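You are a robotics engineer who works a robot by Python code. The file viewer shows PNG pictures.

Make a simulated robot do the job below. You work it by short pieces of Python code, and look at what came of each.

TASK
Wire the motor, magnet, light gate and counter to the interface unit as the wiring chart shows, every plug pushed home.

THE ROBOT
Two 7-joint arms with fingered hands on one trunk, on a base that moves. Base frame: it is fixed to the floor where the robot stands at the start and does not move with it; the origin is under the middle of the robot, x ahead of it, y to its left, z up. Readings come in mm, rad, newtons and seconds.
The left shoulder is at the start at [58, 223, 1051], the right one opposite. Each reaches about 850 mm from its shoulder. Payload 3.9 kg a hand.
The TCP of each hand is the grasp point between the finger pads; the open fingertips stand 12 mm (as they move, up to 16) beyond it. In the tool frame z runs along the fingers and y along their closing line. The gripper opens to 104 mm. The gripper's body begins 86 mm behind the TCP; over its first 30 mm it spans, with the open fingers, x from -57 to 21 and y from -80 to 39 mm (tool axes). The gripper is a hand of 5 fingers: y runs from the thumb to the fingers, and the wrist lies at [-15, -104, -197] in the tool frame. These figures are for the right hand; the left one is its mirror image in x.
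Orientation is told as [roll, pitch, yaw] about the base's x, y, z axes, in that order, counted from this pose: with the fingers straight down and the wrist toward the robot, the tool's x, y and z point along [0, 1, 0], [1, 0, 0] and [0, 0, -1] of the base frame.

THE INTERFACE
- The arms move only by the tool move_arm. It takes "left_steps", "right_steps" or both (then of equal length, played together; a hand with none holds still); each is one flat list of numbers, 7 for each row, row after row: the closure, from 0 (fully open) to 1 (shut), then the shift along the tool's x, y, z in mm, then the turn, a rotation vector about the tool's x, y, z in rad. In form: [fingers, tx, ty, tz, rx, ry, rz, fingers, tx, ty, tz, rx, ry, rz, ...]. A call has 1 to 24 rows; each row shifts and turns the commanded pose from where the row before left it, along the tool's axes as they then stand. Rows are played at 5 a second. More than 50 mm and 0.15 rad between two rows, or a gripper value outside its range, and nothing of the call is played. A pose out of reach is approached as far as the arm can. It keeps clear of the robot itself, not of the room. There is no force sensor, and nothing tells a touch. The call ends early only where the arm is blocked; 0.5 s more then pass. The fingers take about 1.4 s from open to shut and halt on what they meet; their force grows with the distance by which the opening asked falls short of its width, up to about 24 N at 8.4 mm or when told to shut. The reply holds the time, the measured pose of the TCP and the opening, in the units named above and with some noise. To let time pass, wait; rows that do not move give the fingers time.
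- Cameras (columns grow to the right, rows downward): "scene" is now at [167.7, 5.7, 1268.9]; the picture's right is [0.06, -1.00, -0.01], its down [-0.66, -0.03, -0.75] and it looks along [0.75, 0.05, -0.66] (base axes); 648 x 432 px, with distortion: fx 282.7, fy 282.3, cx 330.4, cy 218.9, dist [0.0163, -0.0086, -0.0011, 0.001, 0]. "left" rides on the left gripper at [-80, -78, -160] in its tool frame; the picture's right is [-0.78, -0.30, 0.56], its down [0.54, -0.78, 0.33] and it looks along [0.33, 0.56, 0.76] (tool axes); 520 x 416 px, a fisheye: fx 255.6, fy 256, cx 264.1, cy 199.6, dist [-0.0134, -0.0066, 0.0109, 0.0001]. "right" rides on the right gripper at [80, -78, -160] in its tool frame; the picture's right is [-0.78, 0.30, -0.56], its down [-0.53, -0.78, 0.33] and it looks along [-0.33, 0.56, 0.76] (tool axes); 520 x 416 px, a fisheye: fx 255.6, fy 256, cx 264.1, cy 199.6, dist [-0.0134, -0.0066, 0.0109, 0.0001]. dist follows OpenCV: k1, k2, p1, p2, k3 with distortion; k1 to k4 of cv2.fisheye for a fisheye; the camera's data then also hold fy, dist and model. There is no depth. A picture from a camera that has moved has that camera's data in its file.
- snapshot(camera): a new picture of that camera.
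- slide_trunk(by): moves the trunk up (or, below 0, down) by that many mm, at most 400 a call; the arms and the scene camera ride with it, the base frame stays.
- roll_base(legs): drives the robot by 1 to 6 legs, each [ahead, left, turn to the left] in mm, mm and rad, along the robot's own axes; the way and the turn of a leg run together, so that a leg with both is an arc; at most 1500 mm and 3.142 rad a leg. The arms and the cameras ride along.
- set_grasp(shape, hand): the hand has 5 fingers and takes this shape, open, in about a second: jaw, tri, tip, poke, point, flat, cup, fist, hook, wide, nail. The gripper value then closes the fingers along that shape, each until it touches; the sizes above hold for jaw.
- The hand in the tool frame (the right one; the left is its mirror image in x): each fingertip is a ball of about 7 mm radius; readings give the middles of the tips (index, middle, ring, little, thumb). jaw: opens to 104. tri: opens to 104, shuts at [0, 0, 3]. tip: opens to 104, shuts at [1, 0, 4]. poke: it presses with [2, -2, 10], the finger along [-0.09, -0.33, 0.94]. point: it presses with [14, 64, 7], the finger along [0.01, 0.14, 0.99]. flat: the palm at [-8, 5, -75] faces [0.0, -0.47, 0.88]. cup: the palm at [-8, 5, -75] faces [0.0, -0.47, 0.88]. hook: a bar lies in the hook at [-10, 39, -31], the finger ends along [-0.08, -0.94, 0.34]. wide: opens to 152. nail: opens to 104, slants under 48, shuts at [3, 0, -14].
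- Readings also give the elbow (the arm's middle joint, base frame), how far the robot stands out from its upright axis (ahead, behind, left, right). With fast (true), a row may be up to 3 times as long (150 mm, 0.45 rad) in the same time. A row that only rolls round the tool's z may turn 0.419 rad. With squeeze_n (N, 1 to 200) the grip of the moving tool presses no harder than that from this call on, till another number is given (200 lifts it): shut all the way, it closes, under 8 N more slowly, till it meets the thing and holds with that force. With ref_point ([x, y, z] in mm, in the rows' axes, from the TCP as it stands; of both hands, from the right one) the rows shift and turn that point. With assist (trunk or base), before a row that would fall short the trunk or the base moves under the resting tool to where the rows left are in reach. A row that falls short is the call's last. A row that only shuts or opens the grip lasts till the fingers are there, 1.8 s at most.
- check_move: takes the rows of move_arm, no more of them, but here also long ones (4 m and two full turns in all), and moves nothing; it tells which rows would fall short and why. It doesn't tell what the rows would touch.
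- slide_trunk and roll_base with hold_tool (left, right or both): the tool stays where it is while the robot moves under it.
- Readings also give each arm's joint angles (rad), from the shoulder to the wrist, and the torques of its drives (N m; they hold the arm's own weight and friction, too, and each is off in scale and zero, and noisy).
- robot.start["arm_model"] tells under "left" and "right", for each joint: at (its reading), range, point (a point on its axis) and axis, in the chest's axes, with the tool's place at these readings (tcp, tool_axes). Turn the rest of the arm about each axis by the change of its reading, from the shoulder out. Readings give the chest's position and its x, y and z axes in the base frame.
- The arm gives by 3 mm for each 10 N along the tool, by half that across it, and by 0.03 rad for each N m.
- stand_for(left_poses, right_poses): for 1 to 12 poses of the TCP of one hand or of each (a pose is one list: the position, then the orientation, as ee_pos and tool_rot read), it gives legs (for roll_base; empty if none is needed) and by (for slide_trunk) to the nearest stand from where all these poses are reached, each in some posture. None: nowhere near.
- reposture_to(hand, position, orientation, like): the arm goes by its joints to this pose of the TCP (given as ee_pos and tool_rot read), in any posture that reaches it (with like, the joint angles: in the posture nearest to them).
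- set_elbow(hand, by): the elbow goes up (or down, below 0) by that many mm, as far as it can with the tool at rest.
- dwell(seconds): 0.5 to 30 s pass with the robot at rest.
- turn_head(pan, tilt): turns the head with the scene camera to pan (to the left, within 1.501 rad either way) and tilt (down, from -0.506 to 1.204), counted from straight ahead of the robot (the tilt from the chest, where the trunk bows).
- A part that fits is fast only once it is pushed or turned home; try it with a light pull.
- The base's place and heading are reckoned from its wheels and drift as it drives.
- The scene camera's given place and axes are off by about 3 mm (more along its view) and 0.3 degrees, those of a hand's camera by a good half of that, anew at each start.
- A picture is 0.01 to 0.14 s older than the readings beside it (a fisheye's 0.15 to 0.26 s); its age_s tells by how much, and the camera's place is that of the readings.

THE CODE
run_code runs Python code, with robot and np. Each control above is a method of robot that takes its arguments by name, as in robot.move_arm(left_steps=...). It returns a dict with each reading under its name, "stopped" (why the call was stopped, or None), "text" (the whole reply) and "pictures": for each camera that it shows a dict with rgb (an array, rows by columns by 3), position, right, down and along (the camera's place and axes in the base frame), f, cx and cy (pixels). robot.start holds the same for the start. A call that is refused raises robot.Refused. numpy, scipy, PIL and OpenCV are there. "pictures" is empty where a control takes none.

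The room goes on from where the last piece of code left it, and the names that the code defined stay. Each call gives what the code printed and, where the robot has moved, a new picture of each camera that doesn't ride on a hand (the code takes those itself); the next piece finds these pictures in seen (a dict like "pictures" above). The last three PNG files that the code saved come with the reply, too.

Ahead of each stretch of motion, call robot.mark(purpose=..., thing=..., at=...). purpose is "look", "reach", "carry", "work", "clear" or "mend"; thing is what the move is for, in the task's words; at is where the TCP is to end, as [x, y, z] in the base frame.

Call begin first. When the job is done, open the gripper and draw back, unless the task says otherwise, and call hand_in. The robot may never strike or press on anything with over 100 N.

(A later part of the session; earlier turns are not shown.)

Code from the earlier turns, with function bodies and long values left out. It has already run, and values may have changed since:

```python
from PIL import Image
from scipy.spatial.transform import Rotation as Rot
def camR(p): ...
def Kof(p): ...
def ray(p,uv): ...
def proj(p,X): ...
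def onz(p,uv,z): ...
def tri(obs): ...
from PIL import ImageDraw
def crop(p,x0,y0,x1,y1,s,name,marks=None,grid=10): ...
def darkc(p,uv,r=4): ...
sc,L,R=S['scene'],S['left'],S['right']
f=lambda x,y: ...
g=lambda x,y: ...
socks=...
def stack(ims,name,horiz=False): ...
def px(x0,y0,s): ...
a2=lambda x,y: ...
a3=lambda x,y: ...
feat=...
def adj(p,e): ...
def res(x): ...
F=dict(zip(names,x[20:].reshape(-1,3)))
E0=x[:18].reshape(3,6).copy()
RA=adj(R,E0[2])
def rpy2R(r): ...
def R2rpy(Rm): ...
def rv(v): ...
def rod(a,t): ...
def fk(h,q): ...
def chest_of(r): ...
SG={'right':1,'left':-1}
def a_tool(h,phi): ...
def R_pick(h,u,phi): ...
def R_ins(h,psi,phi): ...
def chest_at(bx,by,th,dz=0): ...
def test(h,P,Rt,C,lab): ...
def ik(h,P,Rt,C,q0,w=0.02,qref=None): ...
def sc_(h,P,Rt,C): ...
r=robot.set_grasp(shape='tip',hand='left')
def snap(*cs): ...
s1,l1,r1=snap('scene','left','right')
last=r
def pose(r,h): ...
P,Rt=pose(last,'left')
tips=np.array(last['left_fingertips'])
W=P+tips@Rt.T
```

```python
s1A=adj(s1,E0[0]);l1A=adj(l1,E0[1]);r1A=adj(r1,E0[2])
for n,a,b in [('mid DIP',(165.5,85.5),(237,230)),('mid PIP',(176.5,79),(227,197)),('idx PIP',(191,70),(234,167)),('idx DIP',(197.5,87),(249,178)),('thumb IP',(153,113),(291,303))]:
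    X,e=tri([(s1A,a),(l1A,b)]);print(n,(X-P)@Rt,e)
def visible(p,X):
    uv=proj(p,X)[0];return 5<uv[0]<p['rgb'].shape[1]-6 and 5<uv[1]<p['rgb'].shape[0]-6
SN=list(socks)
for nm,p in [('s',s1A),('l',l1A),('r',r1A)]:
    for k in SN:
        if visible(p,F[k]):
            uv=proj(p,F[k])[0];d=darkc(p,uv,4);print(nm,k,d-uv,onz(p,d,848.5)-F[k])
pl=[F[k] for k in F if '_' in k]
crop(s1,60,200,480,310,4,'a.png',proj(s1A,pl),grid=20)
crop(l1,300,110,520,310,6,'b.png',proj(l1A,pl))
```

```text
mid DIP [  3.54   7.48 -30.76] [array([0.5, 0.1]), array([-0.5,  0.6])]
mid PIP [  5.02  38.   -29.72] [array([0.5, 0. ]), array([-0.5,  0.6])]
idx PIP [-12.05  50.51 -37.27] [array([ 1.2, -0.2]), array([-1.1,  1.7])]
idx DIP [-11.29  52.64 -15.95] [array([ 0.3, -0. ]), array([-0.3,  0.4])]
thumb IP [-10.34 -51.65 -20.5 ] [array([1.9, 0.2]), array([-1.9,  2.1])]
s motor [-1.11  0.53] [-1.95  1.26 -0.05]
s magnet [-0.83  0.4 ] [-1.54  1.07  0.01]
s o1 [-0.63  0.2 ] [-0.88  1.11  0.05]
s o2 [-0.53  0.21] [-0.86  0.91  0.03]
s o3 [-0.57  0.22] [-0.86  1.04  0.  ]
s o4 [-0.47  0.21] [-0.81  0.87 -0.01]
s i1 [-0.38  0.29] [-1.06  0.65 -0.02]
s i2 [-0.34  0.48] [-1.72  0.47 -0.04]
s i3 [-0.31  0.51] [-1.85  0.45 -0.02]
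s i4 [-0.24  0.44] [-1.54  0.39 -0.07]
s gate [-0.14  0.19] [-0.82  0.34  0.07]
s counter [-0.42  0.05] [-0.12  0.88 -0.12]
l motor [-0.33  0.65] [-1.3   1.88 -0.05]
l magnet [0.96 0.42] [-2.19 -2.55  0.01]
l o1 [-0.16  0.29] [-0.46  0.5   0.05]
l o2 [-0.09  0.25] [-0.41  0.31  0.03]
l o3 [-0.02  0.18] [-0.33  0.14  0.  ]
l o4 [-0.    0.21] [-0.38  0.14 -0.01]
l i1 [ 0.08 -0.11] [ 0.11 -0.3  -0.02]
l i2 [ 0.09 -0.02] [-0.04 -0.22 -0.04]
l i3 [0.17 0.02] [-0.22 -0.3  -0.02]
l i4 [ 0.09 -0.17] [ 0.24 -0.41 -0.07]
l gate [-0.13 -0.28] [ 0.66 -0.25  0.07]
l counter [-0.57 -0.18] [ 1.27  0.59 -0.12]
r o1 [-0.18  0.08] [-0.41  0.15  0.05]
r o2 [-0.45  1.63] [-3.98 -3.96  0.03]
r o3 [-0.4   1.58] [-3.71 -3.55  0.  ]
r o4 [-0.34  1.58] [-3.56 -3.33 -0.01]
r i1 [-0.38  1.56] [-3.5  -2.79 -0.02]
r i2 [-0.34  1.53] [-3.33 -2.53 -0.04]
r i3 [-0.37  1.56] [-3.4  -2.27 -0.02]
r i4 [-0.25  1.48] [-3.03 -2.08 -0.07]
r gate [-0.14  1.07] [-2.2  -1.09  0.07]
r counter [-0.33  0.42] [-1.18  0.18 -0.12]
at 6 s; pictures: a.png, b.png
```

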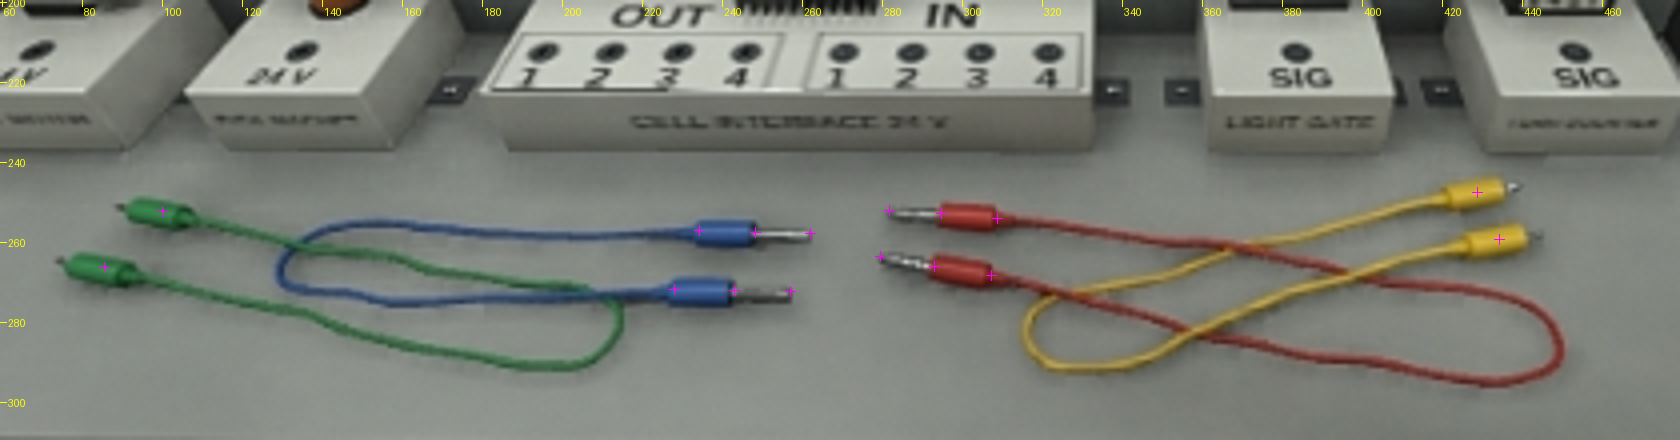

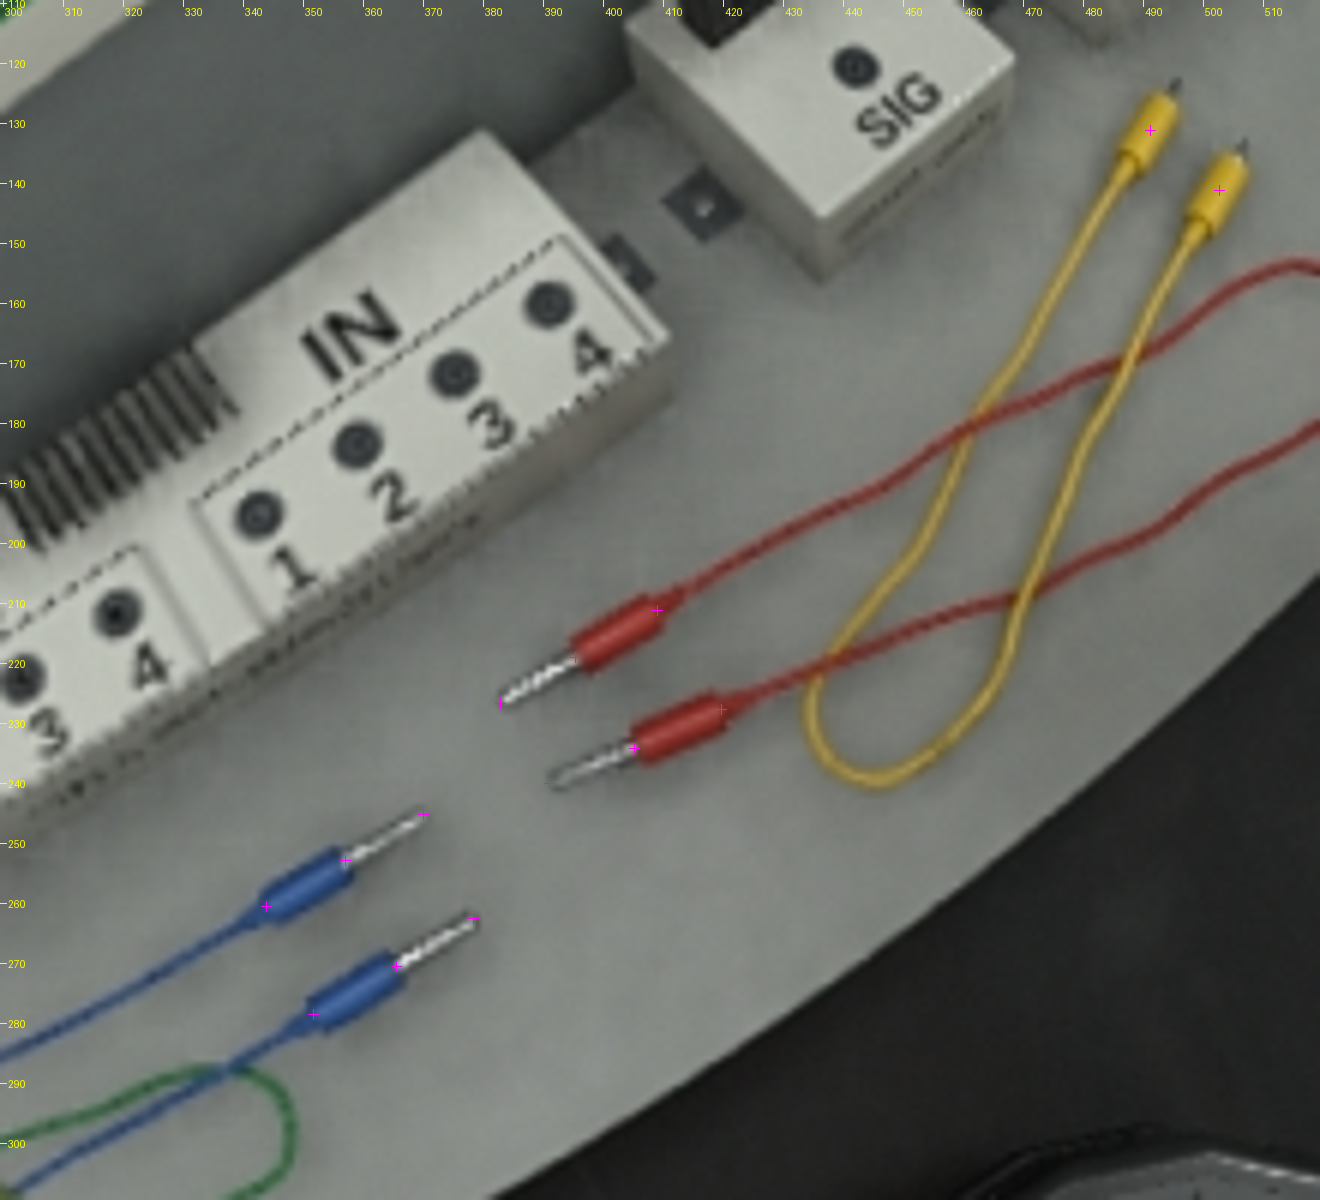

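```python
from scipy.spatial.transform import Slerp
phi=np.radians(55)
MOUNT={'left':[],'right':[]}
def addmount(r,p,h):
    P,Rt=pose(r,h);MOUNT[h].append(((p['position']-P)@Rt,Rt.T@camR(p)))
addmount(robot.start,L,'left');addmount(robot.start,R,'right');addmount(last,l1,'left');addmount(last,r1,'right')
def mount(h):
    return np.array([SG[h]*80.,-78,-160]),Rot.from_matrix(np.array([m[1] for m in MOUNT[h]])).mean().as_matrix()
def tcp_of(p):
    t,Rm=mount(p['cam']);U,_,Vt=np.linalg.svd(camR(p));Rt=U@Vt@Rm.T;return p['position']-Rt@t,Rt
def now(h): return tcp_of(snap(h))
GR={'left':0.,'right':0.}
def rows_from(P0,R0_,seq):
    out=[];P,Rm=P0,R0_
    for (Pn,Rn,c) in seq:
        out.append([float(c),*(Rm.T@(Pn-P)),*Rot.from_matrix(Rm.T@Rn).as_rotvec()]);P,Rm=Pn,Rn
    return np.array(out)
def bez(pts,s):
    pts=[np.array(p,float) for p in pts]
    while len(pts)>1: pts=[(1-s)*a+s*b for a,b in zip(pts[:-1],pts[1:])]
    return pts[0]
def curve(P0,Ra,c0,ctrl,Rb,c1,rspan=(0,1),cspan=(0,1),vmax=42,wmax=.135,n=None,Rmid=None):
    s=np.linspace(0,1,201);pts=np.array([bez([P0]+list(ctrl),x) for x in s])
    def ramp(x,sp): return np.clip((x-sp[0])/(sp[1]-sp[0]),0,1)
    def Rat(x):
        u=ramp(x,rspan)
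        if Rmid is None: return Ra@rv(u*Rot.from_matrix(Ra.T@Rb).as_rotvec())
        A=Ra@rv(u*Rot.from_matrix(Ra.T@Rmid).as_rotvec());B=Rmid@rv(u*Rot.from_matrix(Rmid.T@Rb).as_rotvec())
        return A@rv(u*Rot.from_matrix(A.T@B).as_rotvec())
    Rs=[Rat(x) for x in s]
    dl=np.linalg.norm(np.diff(pts,axis=0),axis=1)/vmax
    dr=np.array([np.linalg.norm(Rot.from_matrix(a.T@b).as_rotvec()) for a,b in zip(Rs[:-1],Rs[1:])])/wmax
    cum=np.r_[0,np.cumsum(np.maximum(dl,dr)+1e-9)]
    N=n or int(np.ceil(cum[-1]))+2
    w=np.ones(N)
    if N>=4: w[0]=.45;w[-1]=.3;w[-2]=.7
    elif N==3: w[:]=[.8,1,.6]
    tt=np.cumsum(w)/w.sum()*cum[-1];ss=np.interp(tt,cum,s)
    return [(bez([P0]+list(ctrl),x),Rat(x),c0+(c1-c0)*ramp(x,cspan)) for x in ss]
LOG=[]
def play(plans,check=False,**kw):
    # plans: {hand:(P0,R0,seq)}
    global last
    rows={h:rows_from(*v) for h,v in plans.items()};N=max(len(v) for v in rows.values())
    for h in rows:
        while len(rows[h])<N: rows[h]=np.r_[rows[h],[[rows[h][-1][0],0,0,0,0,0,0]]]
    if check:
        if N>24:
            st=int(np.ceil(N/24));rows={h:rows_from(v[0],v[1],v[2][::-1][::st][::-1]) for h,v in plans.items()}
        return robot.check_move(**{h+'_steps':[float(x) for x in v.ravel()] for h,v in rows.items()})['text']
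    for i in range(0,N,24):
        r=robot.move_arm(**{h+'_steps':[float(x) for x in v[i:i+24].ravel()] for h,v in rows.items()},**kw);last=r;LOG.append(r)
        for h in rows: GR[h]=rows[h][min(i+23,N-1)][0]
        if r['stopped']: print('STOPPED',r['stopped'],r['text']);break
    return r
def show(r,h):
    print('t',r['time'],h,'pos',r[h+'_ee_pos'],'rot',r[h+'_tool_rot'],'w',r[h+'_grip_width'],'tips',r[h+'_fingertips'][0],r[h+'_fingertips'][4],'\n q',r[h+'_joint angles'],'tau',r[h+'_joint torques'],'el',r[h+'_elbow'],'chest',r['chest position'])
h='left'
u=F['bF_t']-F['bF_r'];u[2]=0;u/=np.linalg.norm(u)
Rp=R_pick(h,u,phi);G=F['bF_f']-19*u;G[2]=808
padT=np.array([SG[h]*1.,0,5.5])
Pp=G-Rp@padT
P0,Ra=now(h)
seq=curve(P0,Ra,0,[Pp+[0,0,130],Pp+[0,0,30]],Rp,.75,rspan=(0,.8),cspan=(0,.85))
print(len(seq),Pp,play({h:(P0,Ra,seq)},check=True))
```

```text
9 [705.33  36.68 811.93] every row is in reach
left fingertips at the last pose, as now bent (base frame): [[761.0, 37.0, 842.0], [699.0, 72.0, 877.0], [696.0, 90.0, 874.0], [694.0, 104.0, 873.0], [643.0, 36.0, 842.0]]
at 9 s; pictures: scene
```

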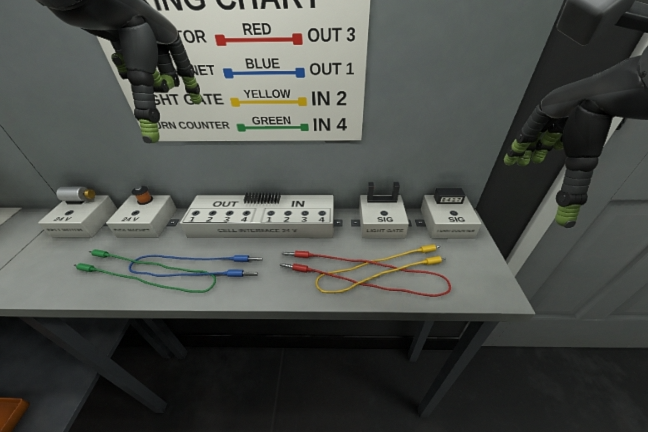

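```python
robot.mark(purpose="reach",thing="blue lead, first plug",at=Pp.round().tolist())
seq=curve(P0,Ra,0,[Pp+[-10,0,130],Pp+[0,0,30]],Rp,.75,rspan=(0,.8),cspan=(0,.55),n=10)
r=play({h:(P0,Ra,seq)});show(r,h)
s2,l2=snap('scene','left');addmount(r,l2,h)
Pn,Rn=tcp_of(l2);print(Pn-(Pp+[0,0,30]),Rot.from_matrix(Rp.T@Rn).as_rotvec()*1000)
def tipsW(r,h,p=None):
    P,Rt=tcp_of(p) if p is not None else pose(r,h);return P+np.array(r[h+'_fingertips'])[[0,4]]@Rt.T
mk=list(tipsW(r,h,l2))+[F[k] for k in ['bF_f','bF_r','bF_t','bN_f','bN_r','bN_t']]
Image.fromarray(l2['rgb']).resize((1040,832),Image.BICUBIC).save('a.png')
crop(l2,210,170,370,310,8,'b.png',proj(adj(l2,E0[1]),mk))
crop(s2,180,190,300,290,10,'c.png',proj(adj(s2,E0[0]),mk))
```

```text
t 12.1 left pos [705.9, 38.6, 842.6] rot [-0.604, 0.001, 0.01] w 28.0 tips [0.5, 20.0, 3.4] [0.8, -21.6, 2.6] 
 q [1.166, 1.15, -1.011, 1.82, 1.405, -0.798, 0.798] tau [10.67, 5.52, 4.64, 1.01, -0.06, 1.01, -0.18] el [338.4, 314.4, 977.1] chest [168.7, -201.4, 1056.0]
[ 0.07  2.2  -0.41] [0.18 5.5  0.58]
at 12 s; pictures: scene, a.png, b.png, c.png
```

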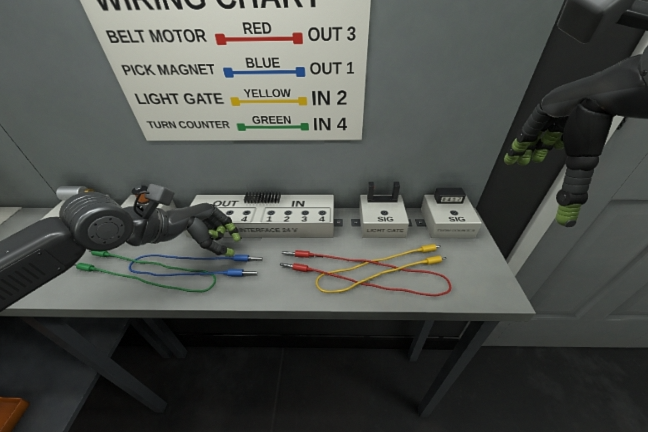

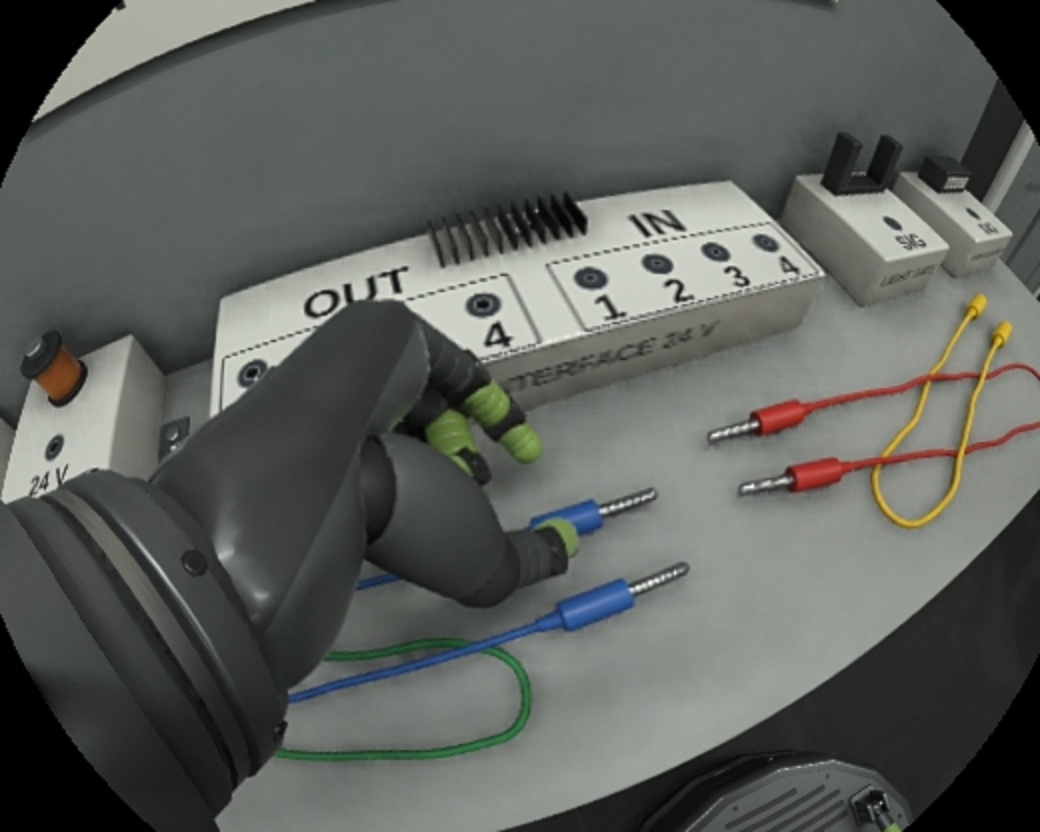

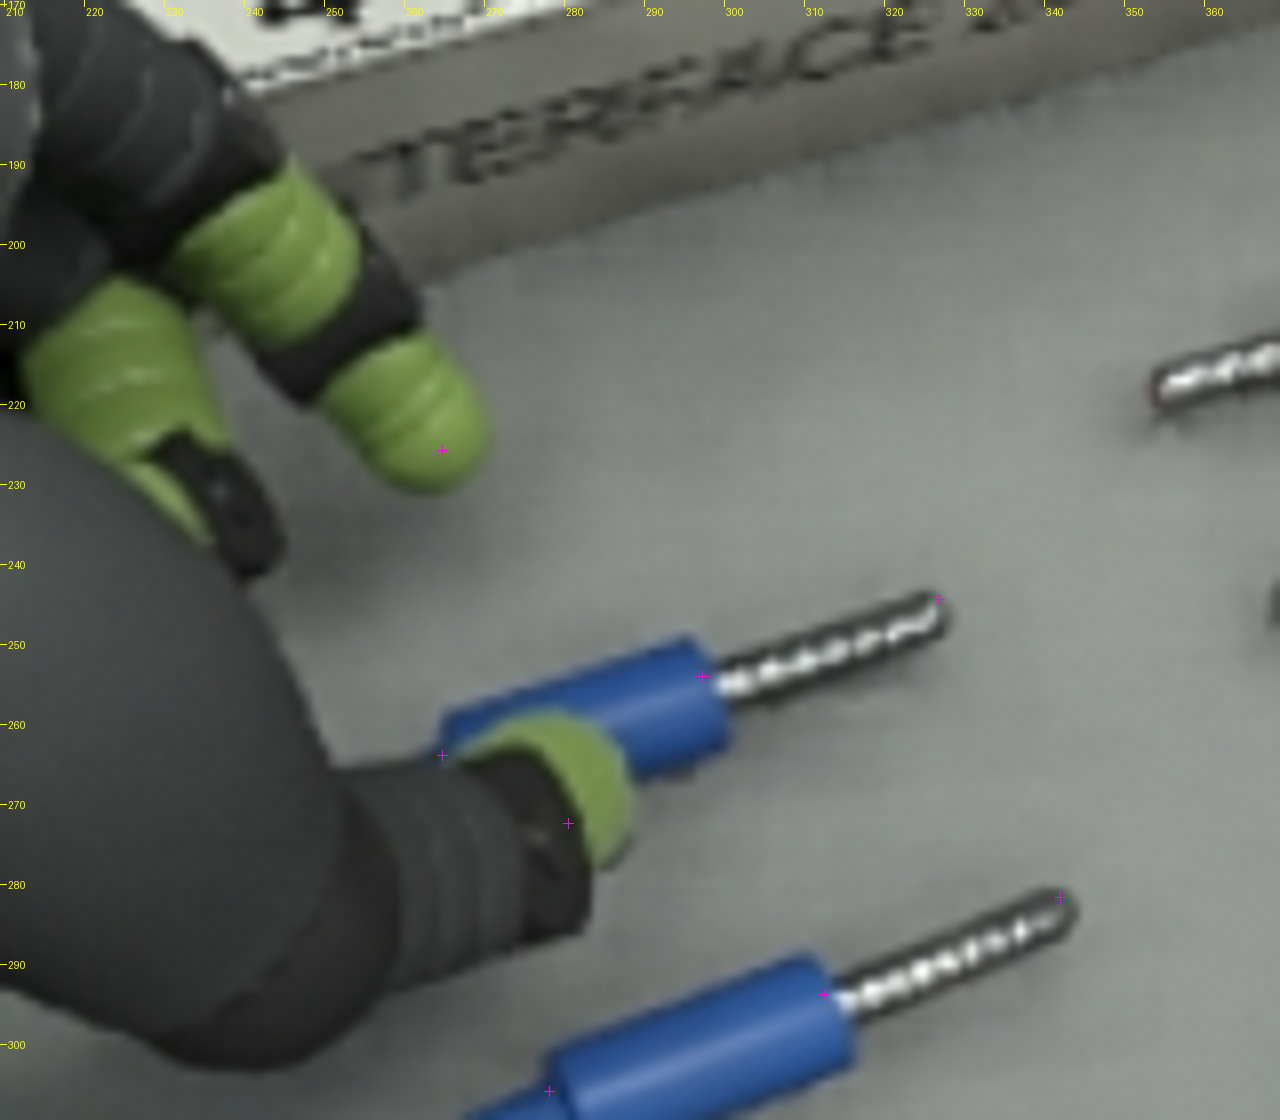

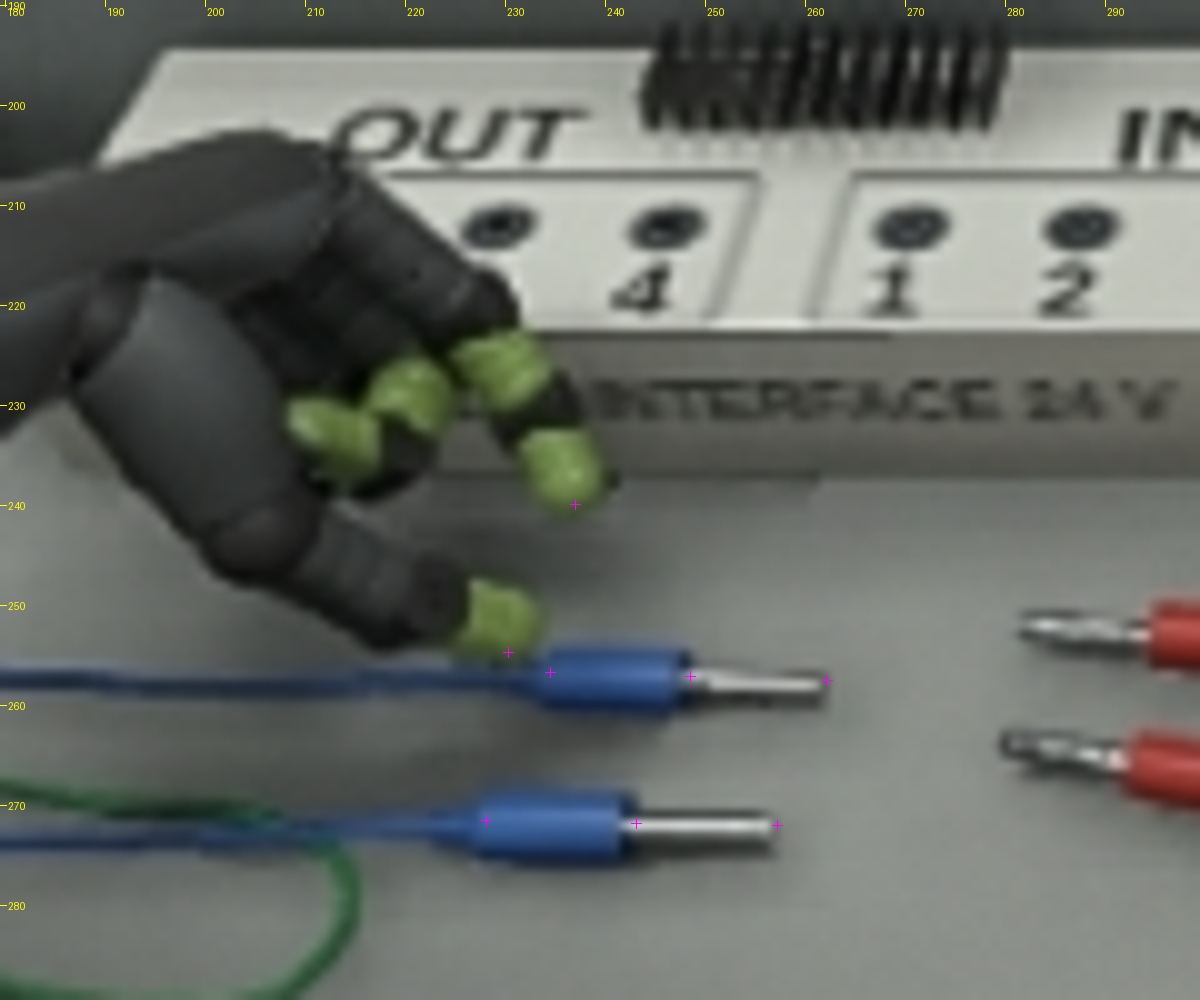

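```python
def circ(p,X,rad,n=40):
    d=X-p['position'];d/=np.linalg.norm(d);a=np.cross(d,[0,0,1.]);a/=np.linalg.norm(a);b=np.cross(d,a)
    t=np.linspace(0,2*np.pi,n);return X+rad*(np.outer(np.cos(t),a)+np.outer(np.sin(t),b))
def overlay(p,c,half,s,lines,name=None,grid=5):
    x0,y0=int(round(c[0]))-half,int(round(c[1]))-half
    im=crop(p,x0,y0,x0+2*half,y0+2*half,s,None,grid=grid);d=ImageDraw.Draw(im)
    for Lw in lines:
        col=(255,0,255)
        if isinstance(Lw,tuple): Lw,col=Lw
        uv=(proj(p,Lw)-[x0,y0]+.5)*s;d.line([tuple(x) for x in uv],fill=col)
    if name: im.save(name)
    return im
def grid_(ims,nc,name):
    w=max(i.width for i in ims);hh=max(i.height for i in ims);nr=(len(ims)+nc-1)//nc
    o=Image.new('RGB',(w*nc,hh*nr))
    for k,i in enumerate(ims): o.paste(i,(k%nc*w,k//nc*hh))
    o.save(name)
s2b=snap('scene')
r_tip=[x for x in [r]][0]
ims=[]
for ps,ph,rr,hh in [(sc,L,robot.start,'left'),(sc,R,robot.start,'right'),(s2b,l2,r,'left'),(s2b,r1,r,'right')]:
    for X in tipsW(rr,hh,ph):
        pa=adj(ps,E0[0]);ims.append(overlay(pa,proj(pa,X)[0],14,14,[circ(pa,X,7)]))
grid_(ims,4,'a.png')
ims=[]
for ph,rr,hh,e in [(L,robot.start,'left',1),(R,robot.start,'right',2),(l2,r,'left',1)]:
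    for X in tipsW(rr,hh,ph):
        pa=adj(ph,E0[e]);ims.append(overlay(pa,proj(pa,X)[0],24,9,[circ(pa,X,7)]))
grid_(ims,3,'b.png')
print(s2b['position'],s1['position'],s2b['along'],s2['age_s'])
```

```text
Traceback (most recent call last):
  File "code16", line 23, in <module>
    for X in tipsW(rr,hh,ph):
             ~~~~~^^^^^^^^^^
  File "code15", line 8, in tipsW
    P,Rt=tcp_of(p) if p is not None else pose(r,h);return P+np.array(r[h+'_fingertips'])[[0,4]]@Rt.T
         ~~~~~~^^^
  File "code14", line 11, in tcp_of
    t,Rm=mount(p['cam']);U,_,Vt=np.linalg.svd(camR(p));Rt=U@Vt@Rm.T;return p['position']-Rt@t,Rt
               ~^^^^^^^
KeyError: 'cam'
at 12 s; pictures: none, as the robot has not moved
```

```python
L['cam']='left';R['cam']='right';sc['cam']='scene'
ims=[]
for ps,ph,rr,hh in [(sc,L,robot.start,'left'),(sc,R,robot.start,'right'),(s2b,l2,r,'left'),(s2b,r1,r,'right')]:
    for X in tipsW(rr,hh,ph):
        pa=adj(ps,E0[0]);ims.append(overlay(pa,proj(pa,X)[0],14,14,[circ(pa,X,7)]))
grid_(ims,4,'a.png')
ims=[]
for ph,rr,hh,e in [(L,robot.start,'left',1),(R,robot.start,'right',2),(l2,r,'left',1)]:
    for X in tipsW(rr,hh,ph):
        pa=adj(ph,E0[e]);ims.append(overlay(pa,proj(pa,X)[0],24,9,[circ(pa,X,7)]))
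grid_(ims,3,'b.png')
print(s2b['position'],s1['position'],s2b['along'],s2['age_s'])
```

```text
[ 316.4 -194.2 1268.2] [ 316.3 -194.8 1268.9] [ 0.75  0.06 -0.66] 0.018
at 12 s; pictures: a.png, b.png
```

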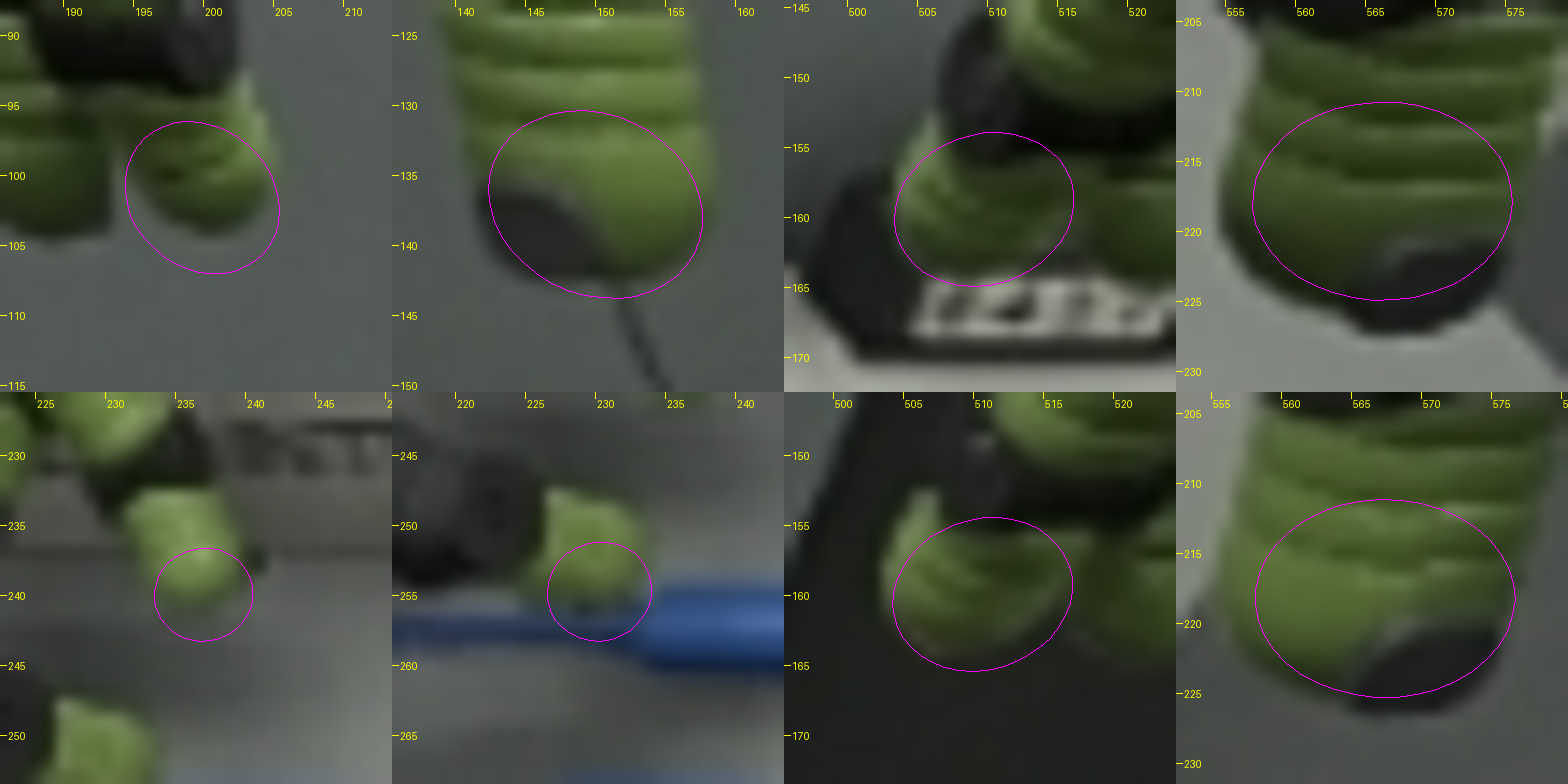

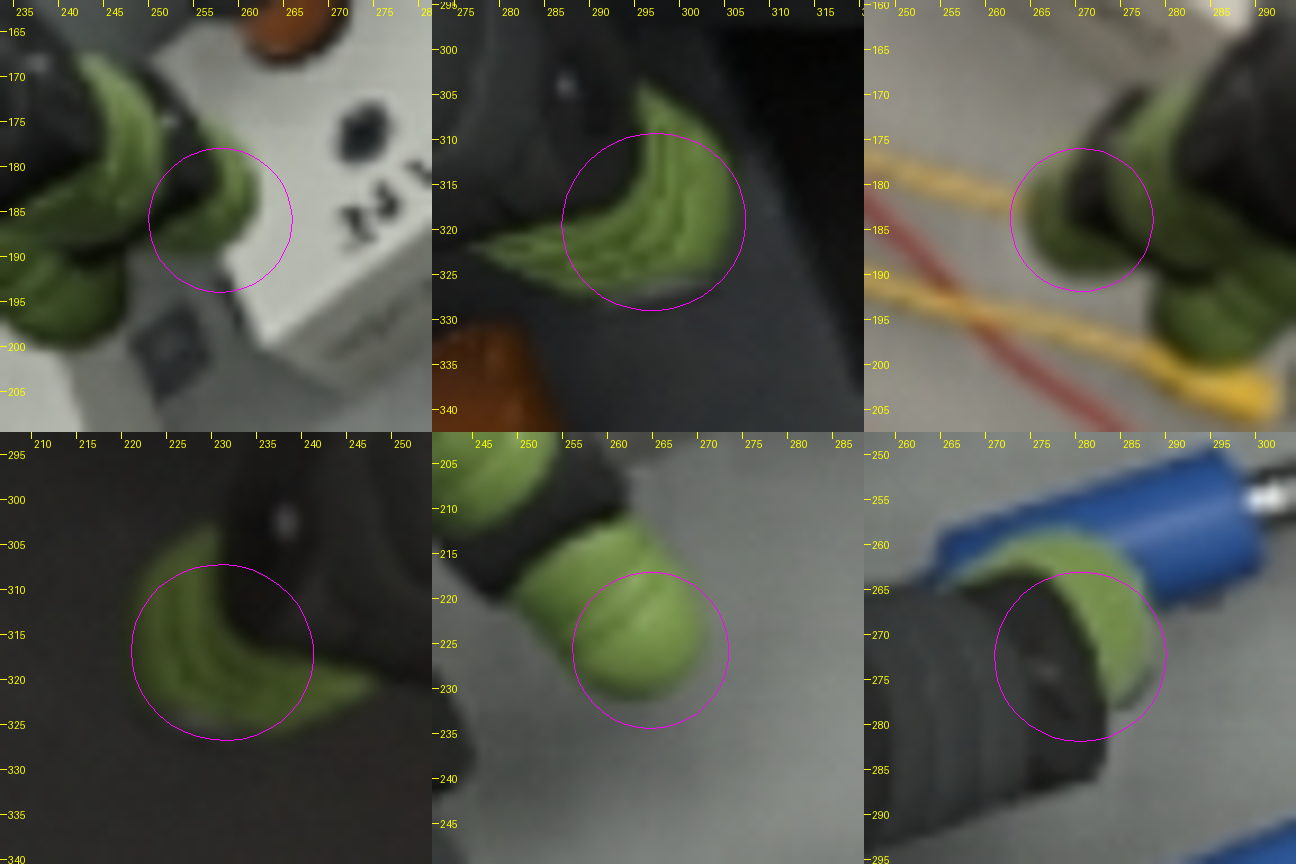

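```python
def avg(c,n=4):
    ps=[snap(c) for _ in range(n)];p=dict(ps[-1]);p['rgb']=np.mean([q['rgb'] for q in ps],0).round().astype(np.uint8);return p
l2=avg('left');l2A=adj(l2,E0[1])
ims=[overlay(l2A,proj(l2A,F[k])[0],16,12,[]) for k in ['magnet','o1','o4','i1','i2','i3','i4','gate']]
grid_(ims,4,'a.png')
crop(l2,255,230,355,320,14,'b.png',grid=5)
crop(l2,345,140,520,270,8,'c.png',grid=5)
```

```text
at 12 s; pictures: a.png, b.png, c.png
```

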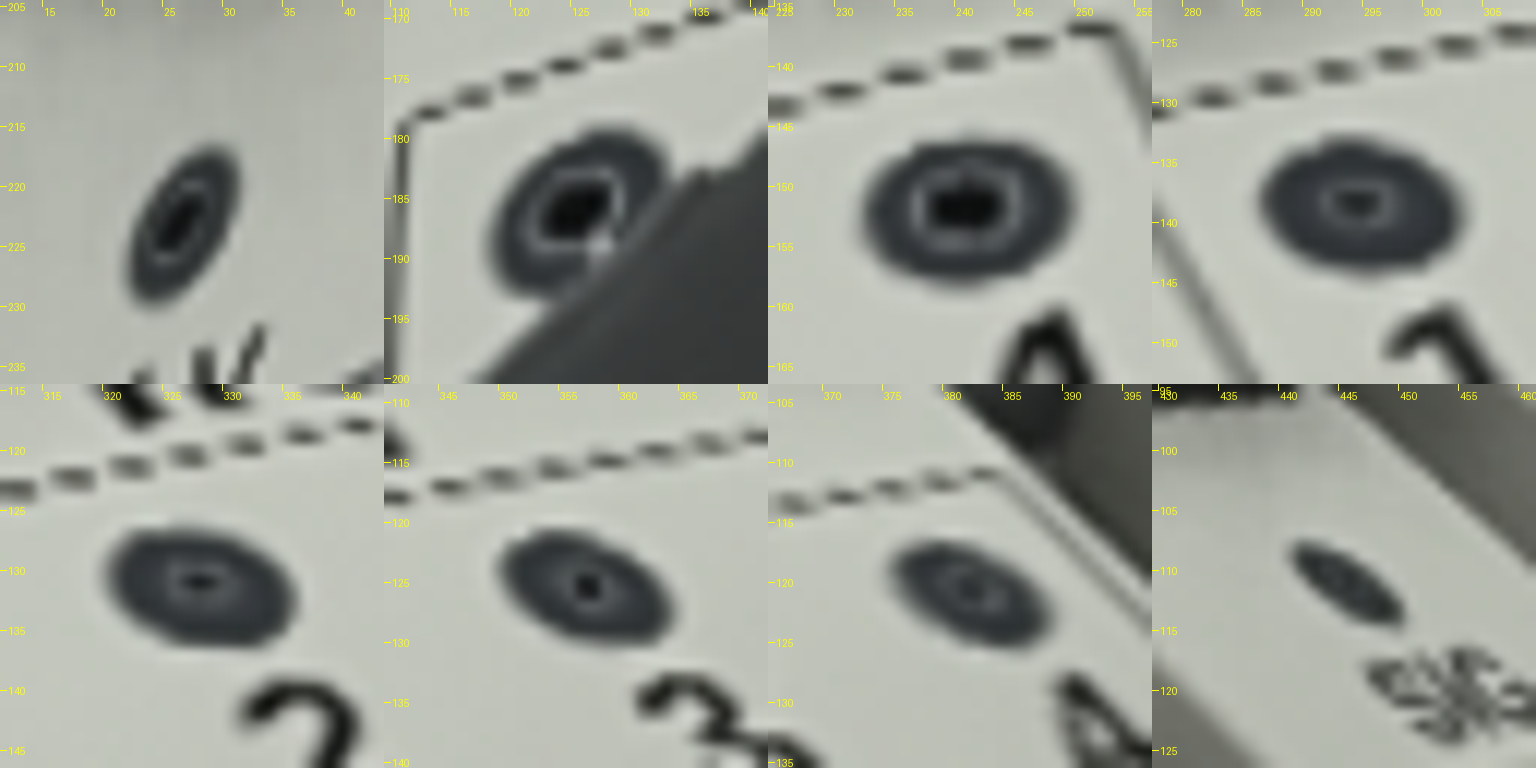

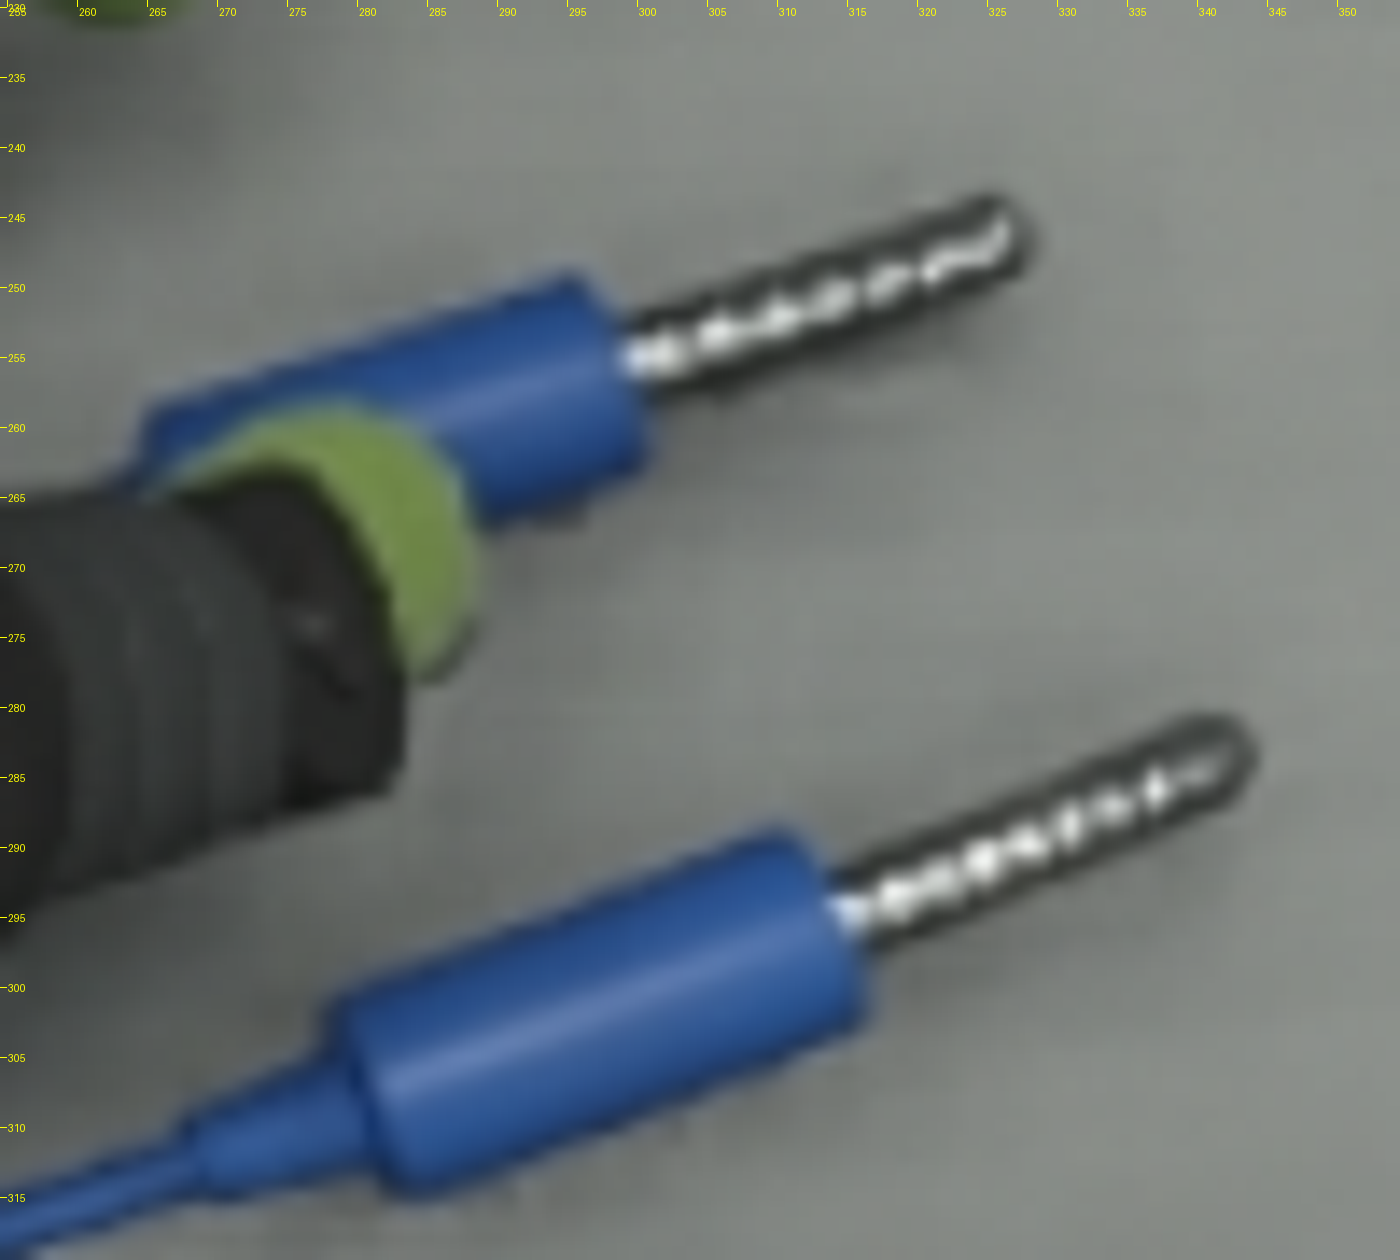

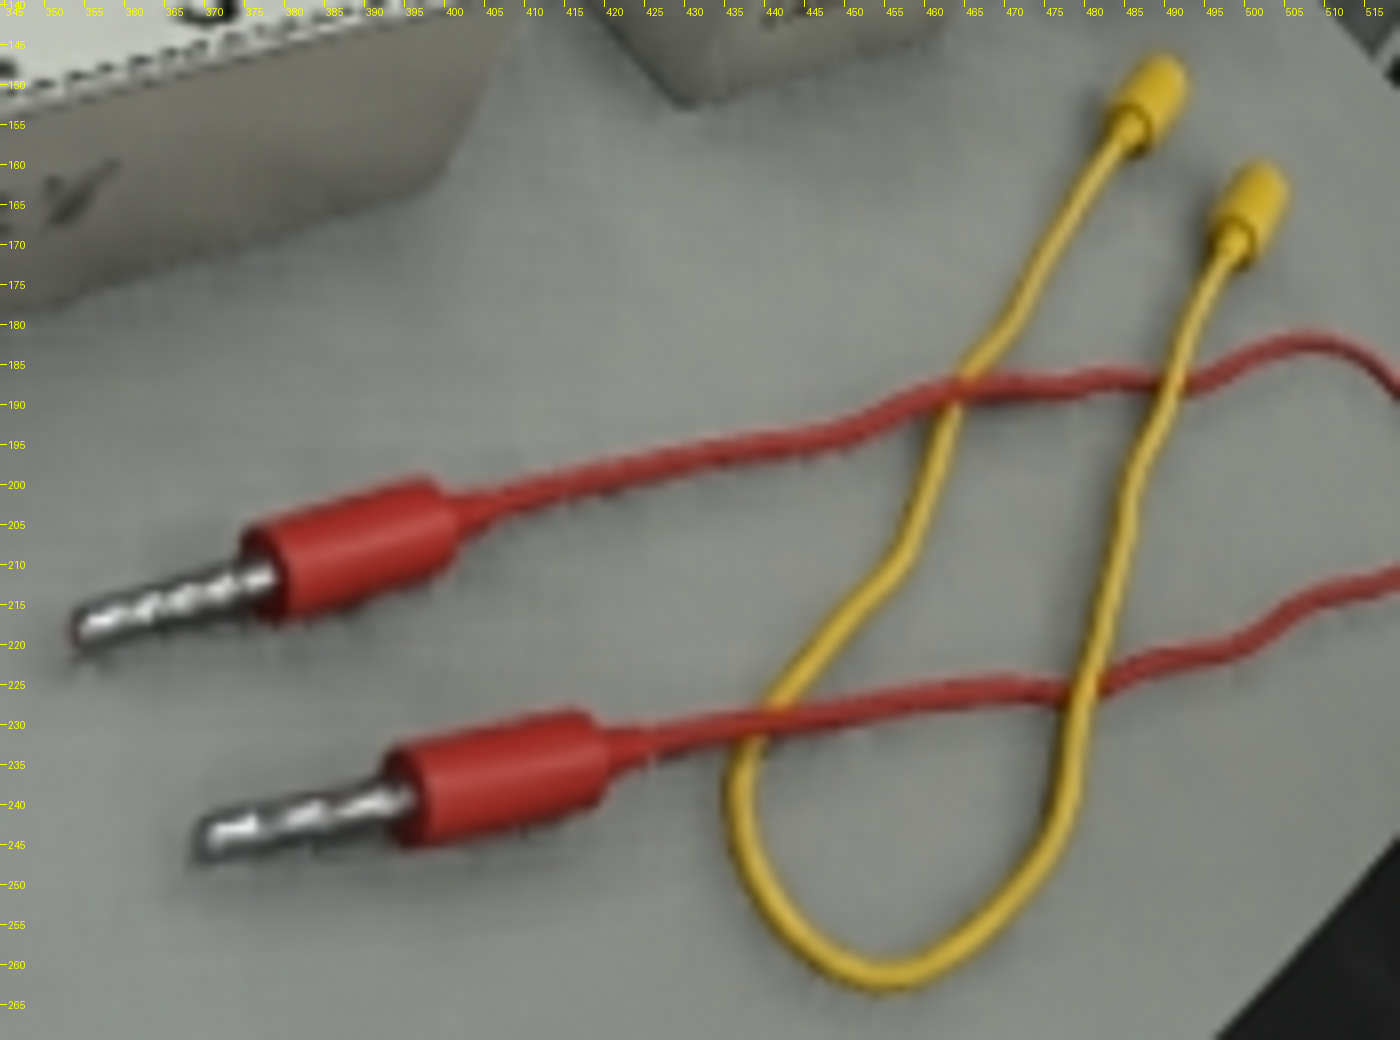

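```python
def ring(X,rad,n=40):
    t=np.linspace(0,2*np.pi,n);return np.array(X)+rad*np.stack([np.cos(t),np.sin(t),0*t],1)
def disc(p,X,it=4,rad=8.3):
    g=p['rgb'].astype(float).mean(2);H,W=g.shape
    c0=proj(p,X)[0];J=np.stack([proj(p,np.array(X)+e)[0]-c0 for e in np.eye(3)[:2]],1)
    Cv=J@J.T*rad**2;w,V=np.linalg.eigh(Cv);ax=np.sqrt(w)
    n=int(ax.max()+6);c=c0.copy()
    for k in range(it):
        x0,y0=int(round(c[0])),int(round(c[1]))
        if x0-n<0 or y0-n<0 or x0+n>=W or y0+n>=H: return None,9
        yy,xx=np.mgrid[y0-n:y0+n+1,x0-n:x0+n+1];d=np.stack([xx-c[0],yy-c[1]],-1)@V
        m=((d/(ax+1.4+(k<2)*.6))**2).sum(-1)<1;o=(((d/(ax+3))**2).sum(-1)<1)&~m
        G=g[y0-n:y0+n+1,x0-n:x0+n+1];bg=np.percentile(G[o],60);fg=np.percentile(G[((d/(ax*.8+.3))**2).sum(-1)<1],60)
        if bg-fg<30: return None,9
        wt=np.clip((bg*.93-G)/(bg*.93-fg*1.25),0,1)*m
        c=np.array([(wt*xx).sum(),(wt*yy).sum()])/wt.sum()
    return c,wt.sum()/(np.pi*ax.prod())
VIEWS=[]
def addview(p,stand,skip=(),extra={},verbose=True,E=None):
    e=E if E is not None else EM[p['cam']]
    pa=adj(p,e);obs={}
    for k in SN:
        if k in skip: continue
        c,a=disc(pa,W_(k,stand))
        if c is not None and .8<a<1.2 and np.linalg.norm(c-proj(pa,W_(k,stand))[0])<5: obs[k]=(c,.15)
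        if verbose and c is not None: print(k,round(a,2),(c-proj(pa,W_(k,stand))[0]).round(1),end='; ')
    if verbose: print()
    for k,v in extra.items():
        if v is not None: obs[k]=(np.array(v,float),.5)
    VIEWS.append(dict(p=p,stand=stand,obs=obs));return VIEWS[-1]
EM={'scene':E0[0].copy(),'left':E0[1].copy(),'right':E0[2].copy()}
ST={0:np.zeros(3),1:np.zeros(3)}   # world (stand 1 frame) -> reckoned frame of a stand: dx,dy,dtheta about (800,0)
def toS(X,t): return (np.array(X)-[800,0,0])@rv([0,0,t[2]]).T+[800+t[0],t[1],0]
def W_(k,stand): return toS(F[k],ST[stand])
for p,i in [(sc,0),(L,1),(R,2)]:
    addview(p,0,extra={k:v[i] for k,v in feat.items() if k not in socks})
addview(s1,1);addview(l1,1,skip=['magnet','motor']);addview(r1,1,skip=['o1'])
b2=px(255,230,14);c2=px(345,140,8)
addview(l2,1,skip=['o1','o2','o3'],extra={'bF_f':b2(613,366),'bF_t':b2(1036,228),'bN_f':b2(828,923),'bN_t':b2(1256,746),'bN_r':b2(362,1100),'rF_f':c2(262,575),'rF_t':c2(72,635),'rN_f':c2(402,800),'rN_t':c2(195,842)})
addview(s2b,1,skip=['o1','o2','o3','magnet','motor']);
```

```text
motor 1.21 [ 0.2 -0.2]; magnet 1.1 [ 0.1 -0.1]; o1 1.13 [-0.1  0.2]; o2 1.24 [-0.   0.4]; o3 1.22 [0.  0.4]; o4 1.1 [ 0.  -0.1]; i1 1.13 [ 0.  -0.1]; i2 1.11 [ 0.  -0.1]; i3 1.05 [ 0. -0.]; i4 1.06 [ 0.1 -0.1]; gate 1.02 [ 0.1 -0.1]; counter 1.21 [-0.1 -0. ]; 
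motor 1.09 [0.1 0.1]; magnet 1.08 [ 0.  -0.1]; o1 1.09 [-0.1 -0.1]; o2 1.04 [-0.  0.]; o3 1.05 [-0.  -0.1]; o4 1.02 [-0. -0.]; i1 1.05 [-0.   0.1]; i2 1.04 [0.  0.1]; i3 1.06 [0.  0.1]; i4 1.08 [0.  0.1]; gate 1.08 [-0.1  0.1]; 
magnet 1.21 [0. 0.]; o1 1.14 [-0.  -0.1]; o2 1.11 [-0.  0.]; o3 1.08 [-0.  0.]; o4 1.15 [0. 0.]; i1 1.1 [-0.1  0. ]; i2 1.13 [-0.1  0. ]; i3 1.05 [-0.  0.]; i4 1.17 [-0.  -0.1]; gate 1.13 [-0. -0.]; 
motor 1.13 [-0.9  0.5]; magnet 1.1 [-0.8  0.4]; o1 1.12 [-0.6  0.3]; o2 1.11 [-0.6  0.3]; o3 1.1 [-0.6  0.3]; o4 1.11 [-0.5  0.3]; i1 1.08 [-0.4  0.3]; i2 1.08 [-0.4  0.3]; i3 1.05 [-0.4  0.3]; i4 1.1 [-0.3  0.3]; gate 1.08 [-0.1  0.1]; counter 1.1 [-0.4 -0. ]; 
o1 1.09 [-0.1  0.2]; o2 1.07 [-0.1  0.2]; o3 1.09 [0.  0.2]; o4 1.08 [-0.   0.1]; i1 1.07 [ 0.1 -0. ]; i2 1.05 [ 0.1 -0.1]; i3 1.06 [ 0.1 -0. ]; i4 1.07 [ 0.1 -0.1]; gate 1.05 [-0.1 -0.3]; counter 1.01 [-0.5 -0.1]; 
o3 1.17 [-0.4  1.6]; o4 1.1 [-0.4  1.6]; i1 1.04 [-0.4  1.6]; i2 1.01 [-0.3  1.6]; i3 1.04 [-0.4  1.6]; i4 1.02 [-0.2  1.5]; gate 1.01 [-0.1  1.1]; counter 1.02 [-0.3  0.4]; 
magnet 1.08 [-1.1  2.6]; o4 1.08 [0.5 1.3]; i1 1.07 [0.6 1. ]; i2 1.05 [0.5 0.9]; i3 1.06 [0.3 0.8]; i4 1.1 [0.2 0.7]; gate 1.04 [-0.6  0.2]; counter 1.28 [-1.4 -0.1]; 
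o4 1.1 [-0.5  0.4]; i1 1.1 [-0.5  0.4]; i2 1.09 [-0.4  0.5]; i3 1.08 [-0.4  0.5]; i4 1.11 [-0.2  0.4]; gate 1.03 [-0.1  0.1]; counter 1.06 [-0.3  0. ];
at 12 s; pictures: none, as the robot has not moved
```

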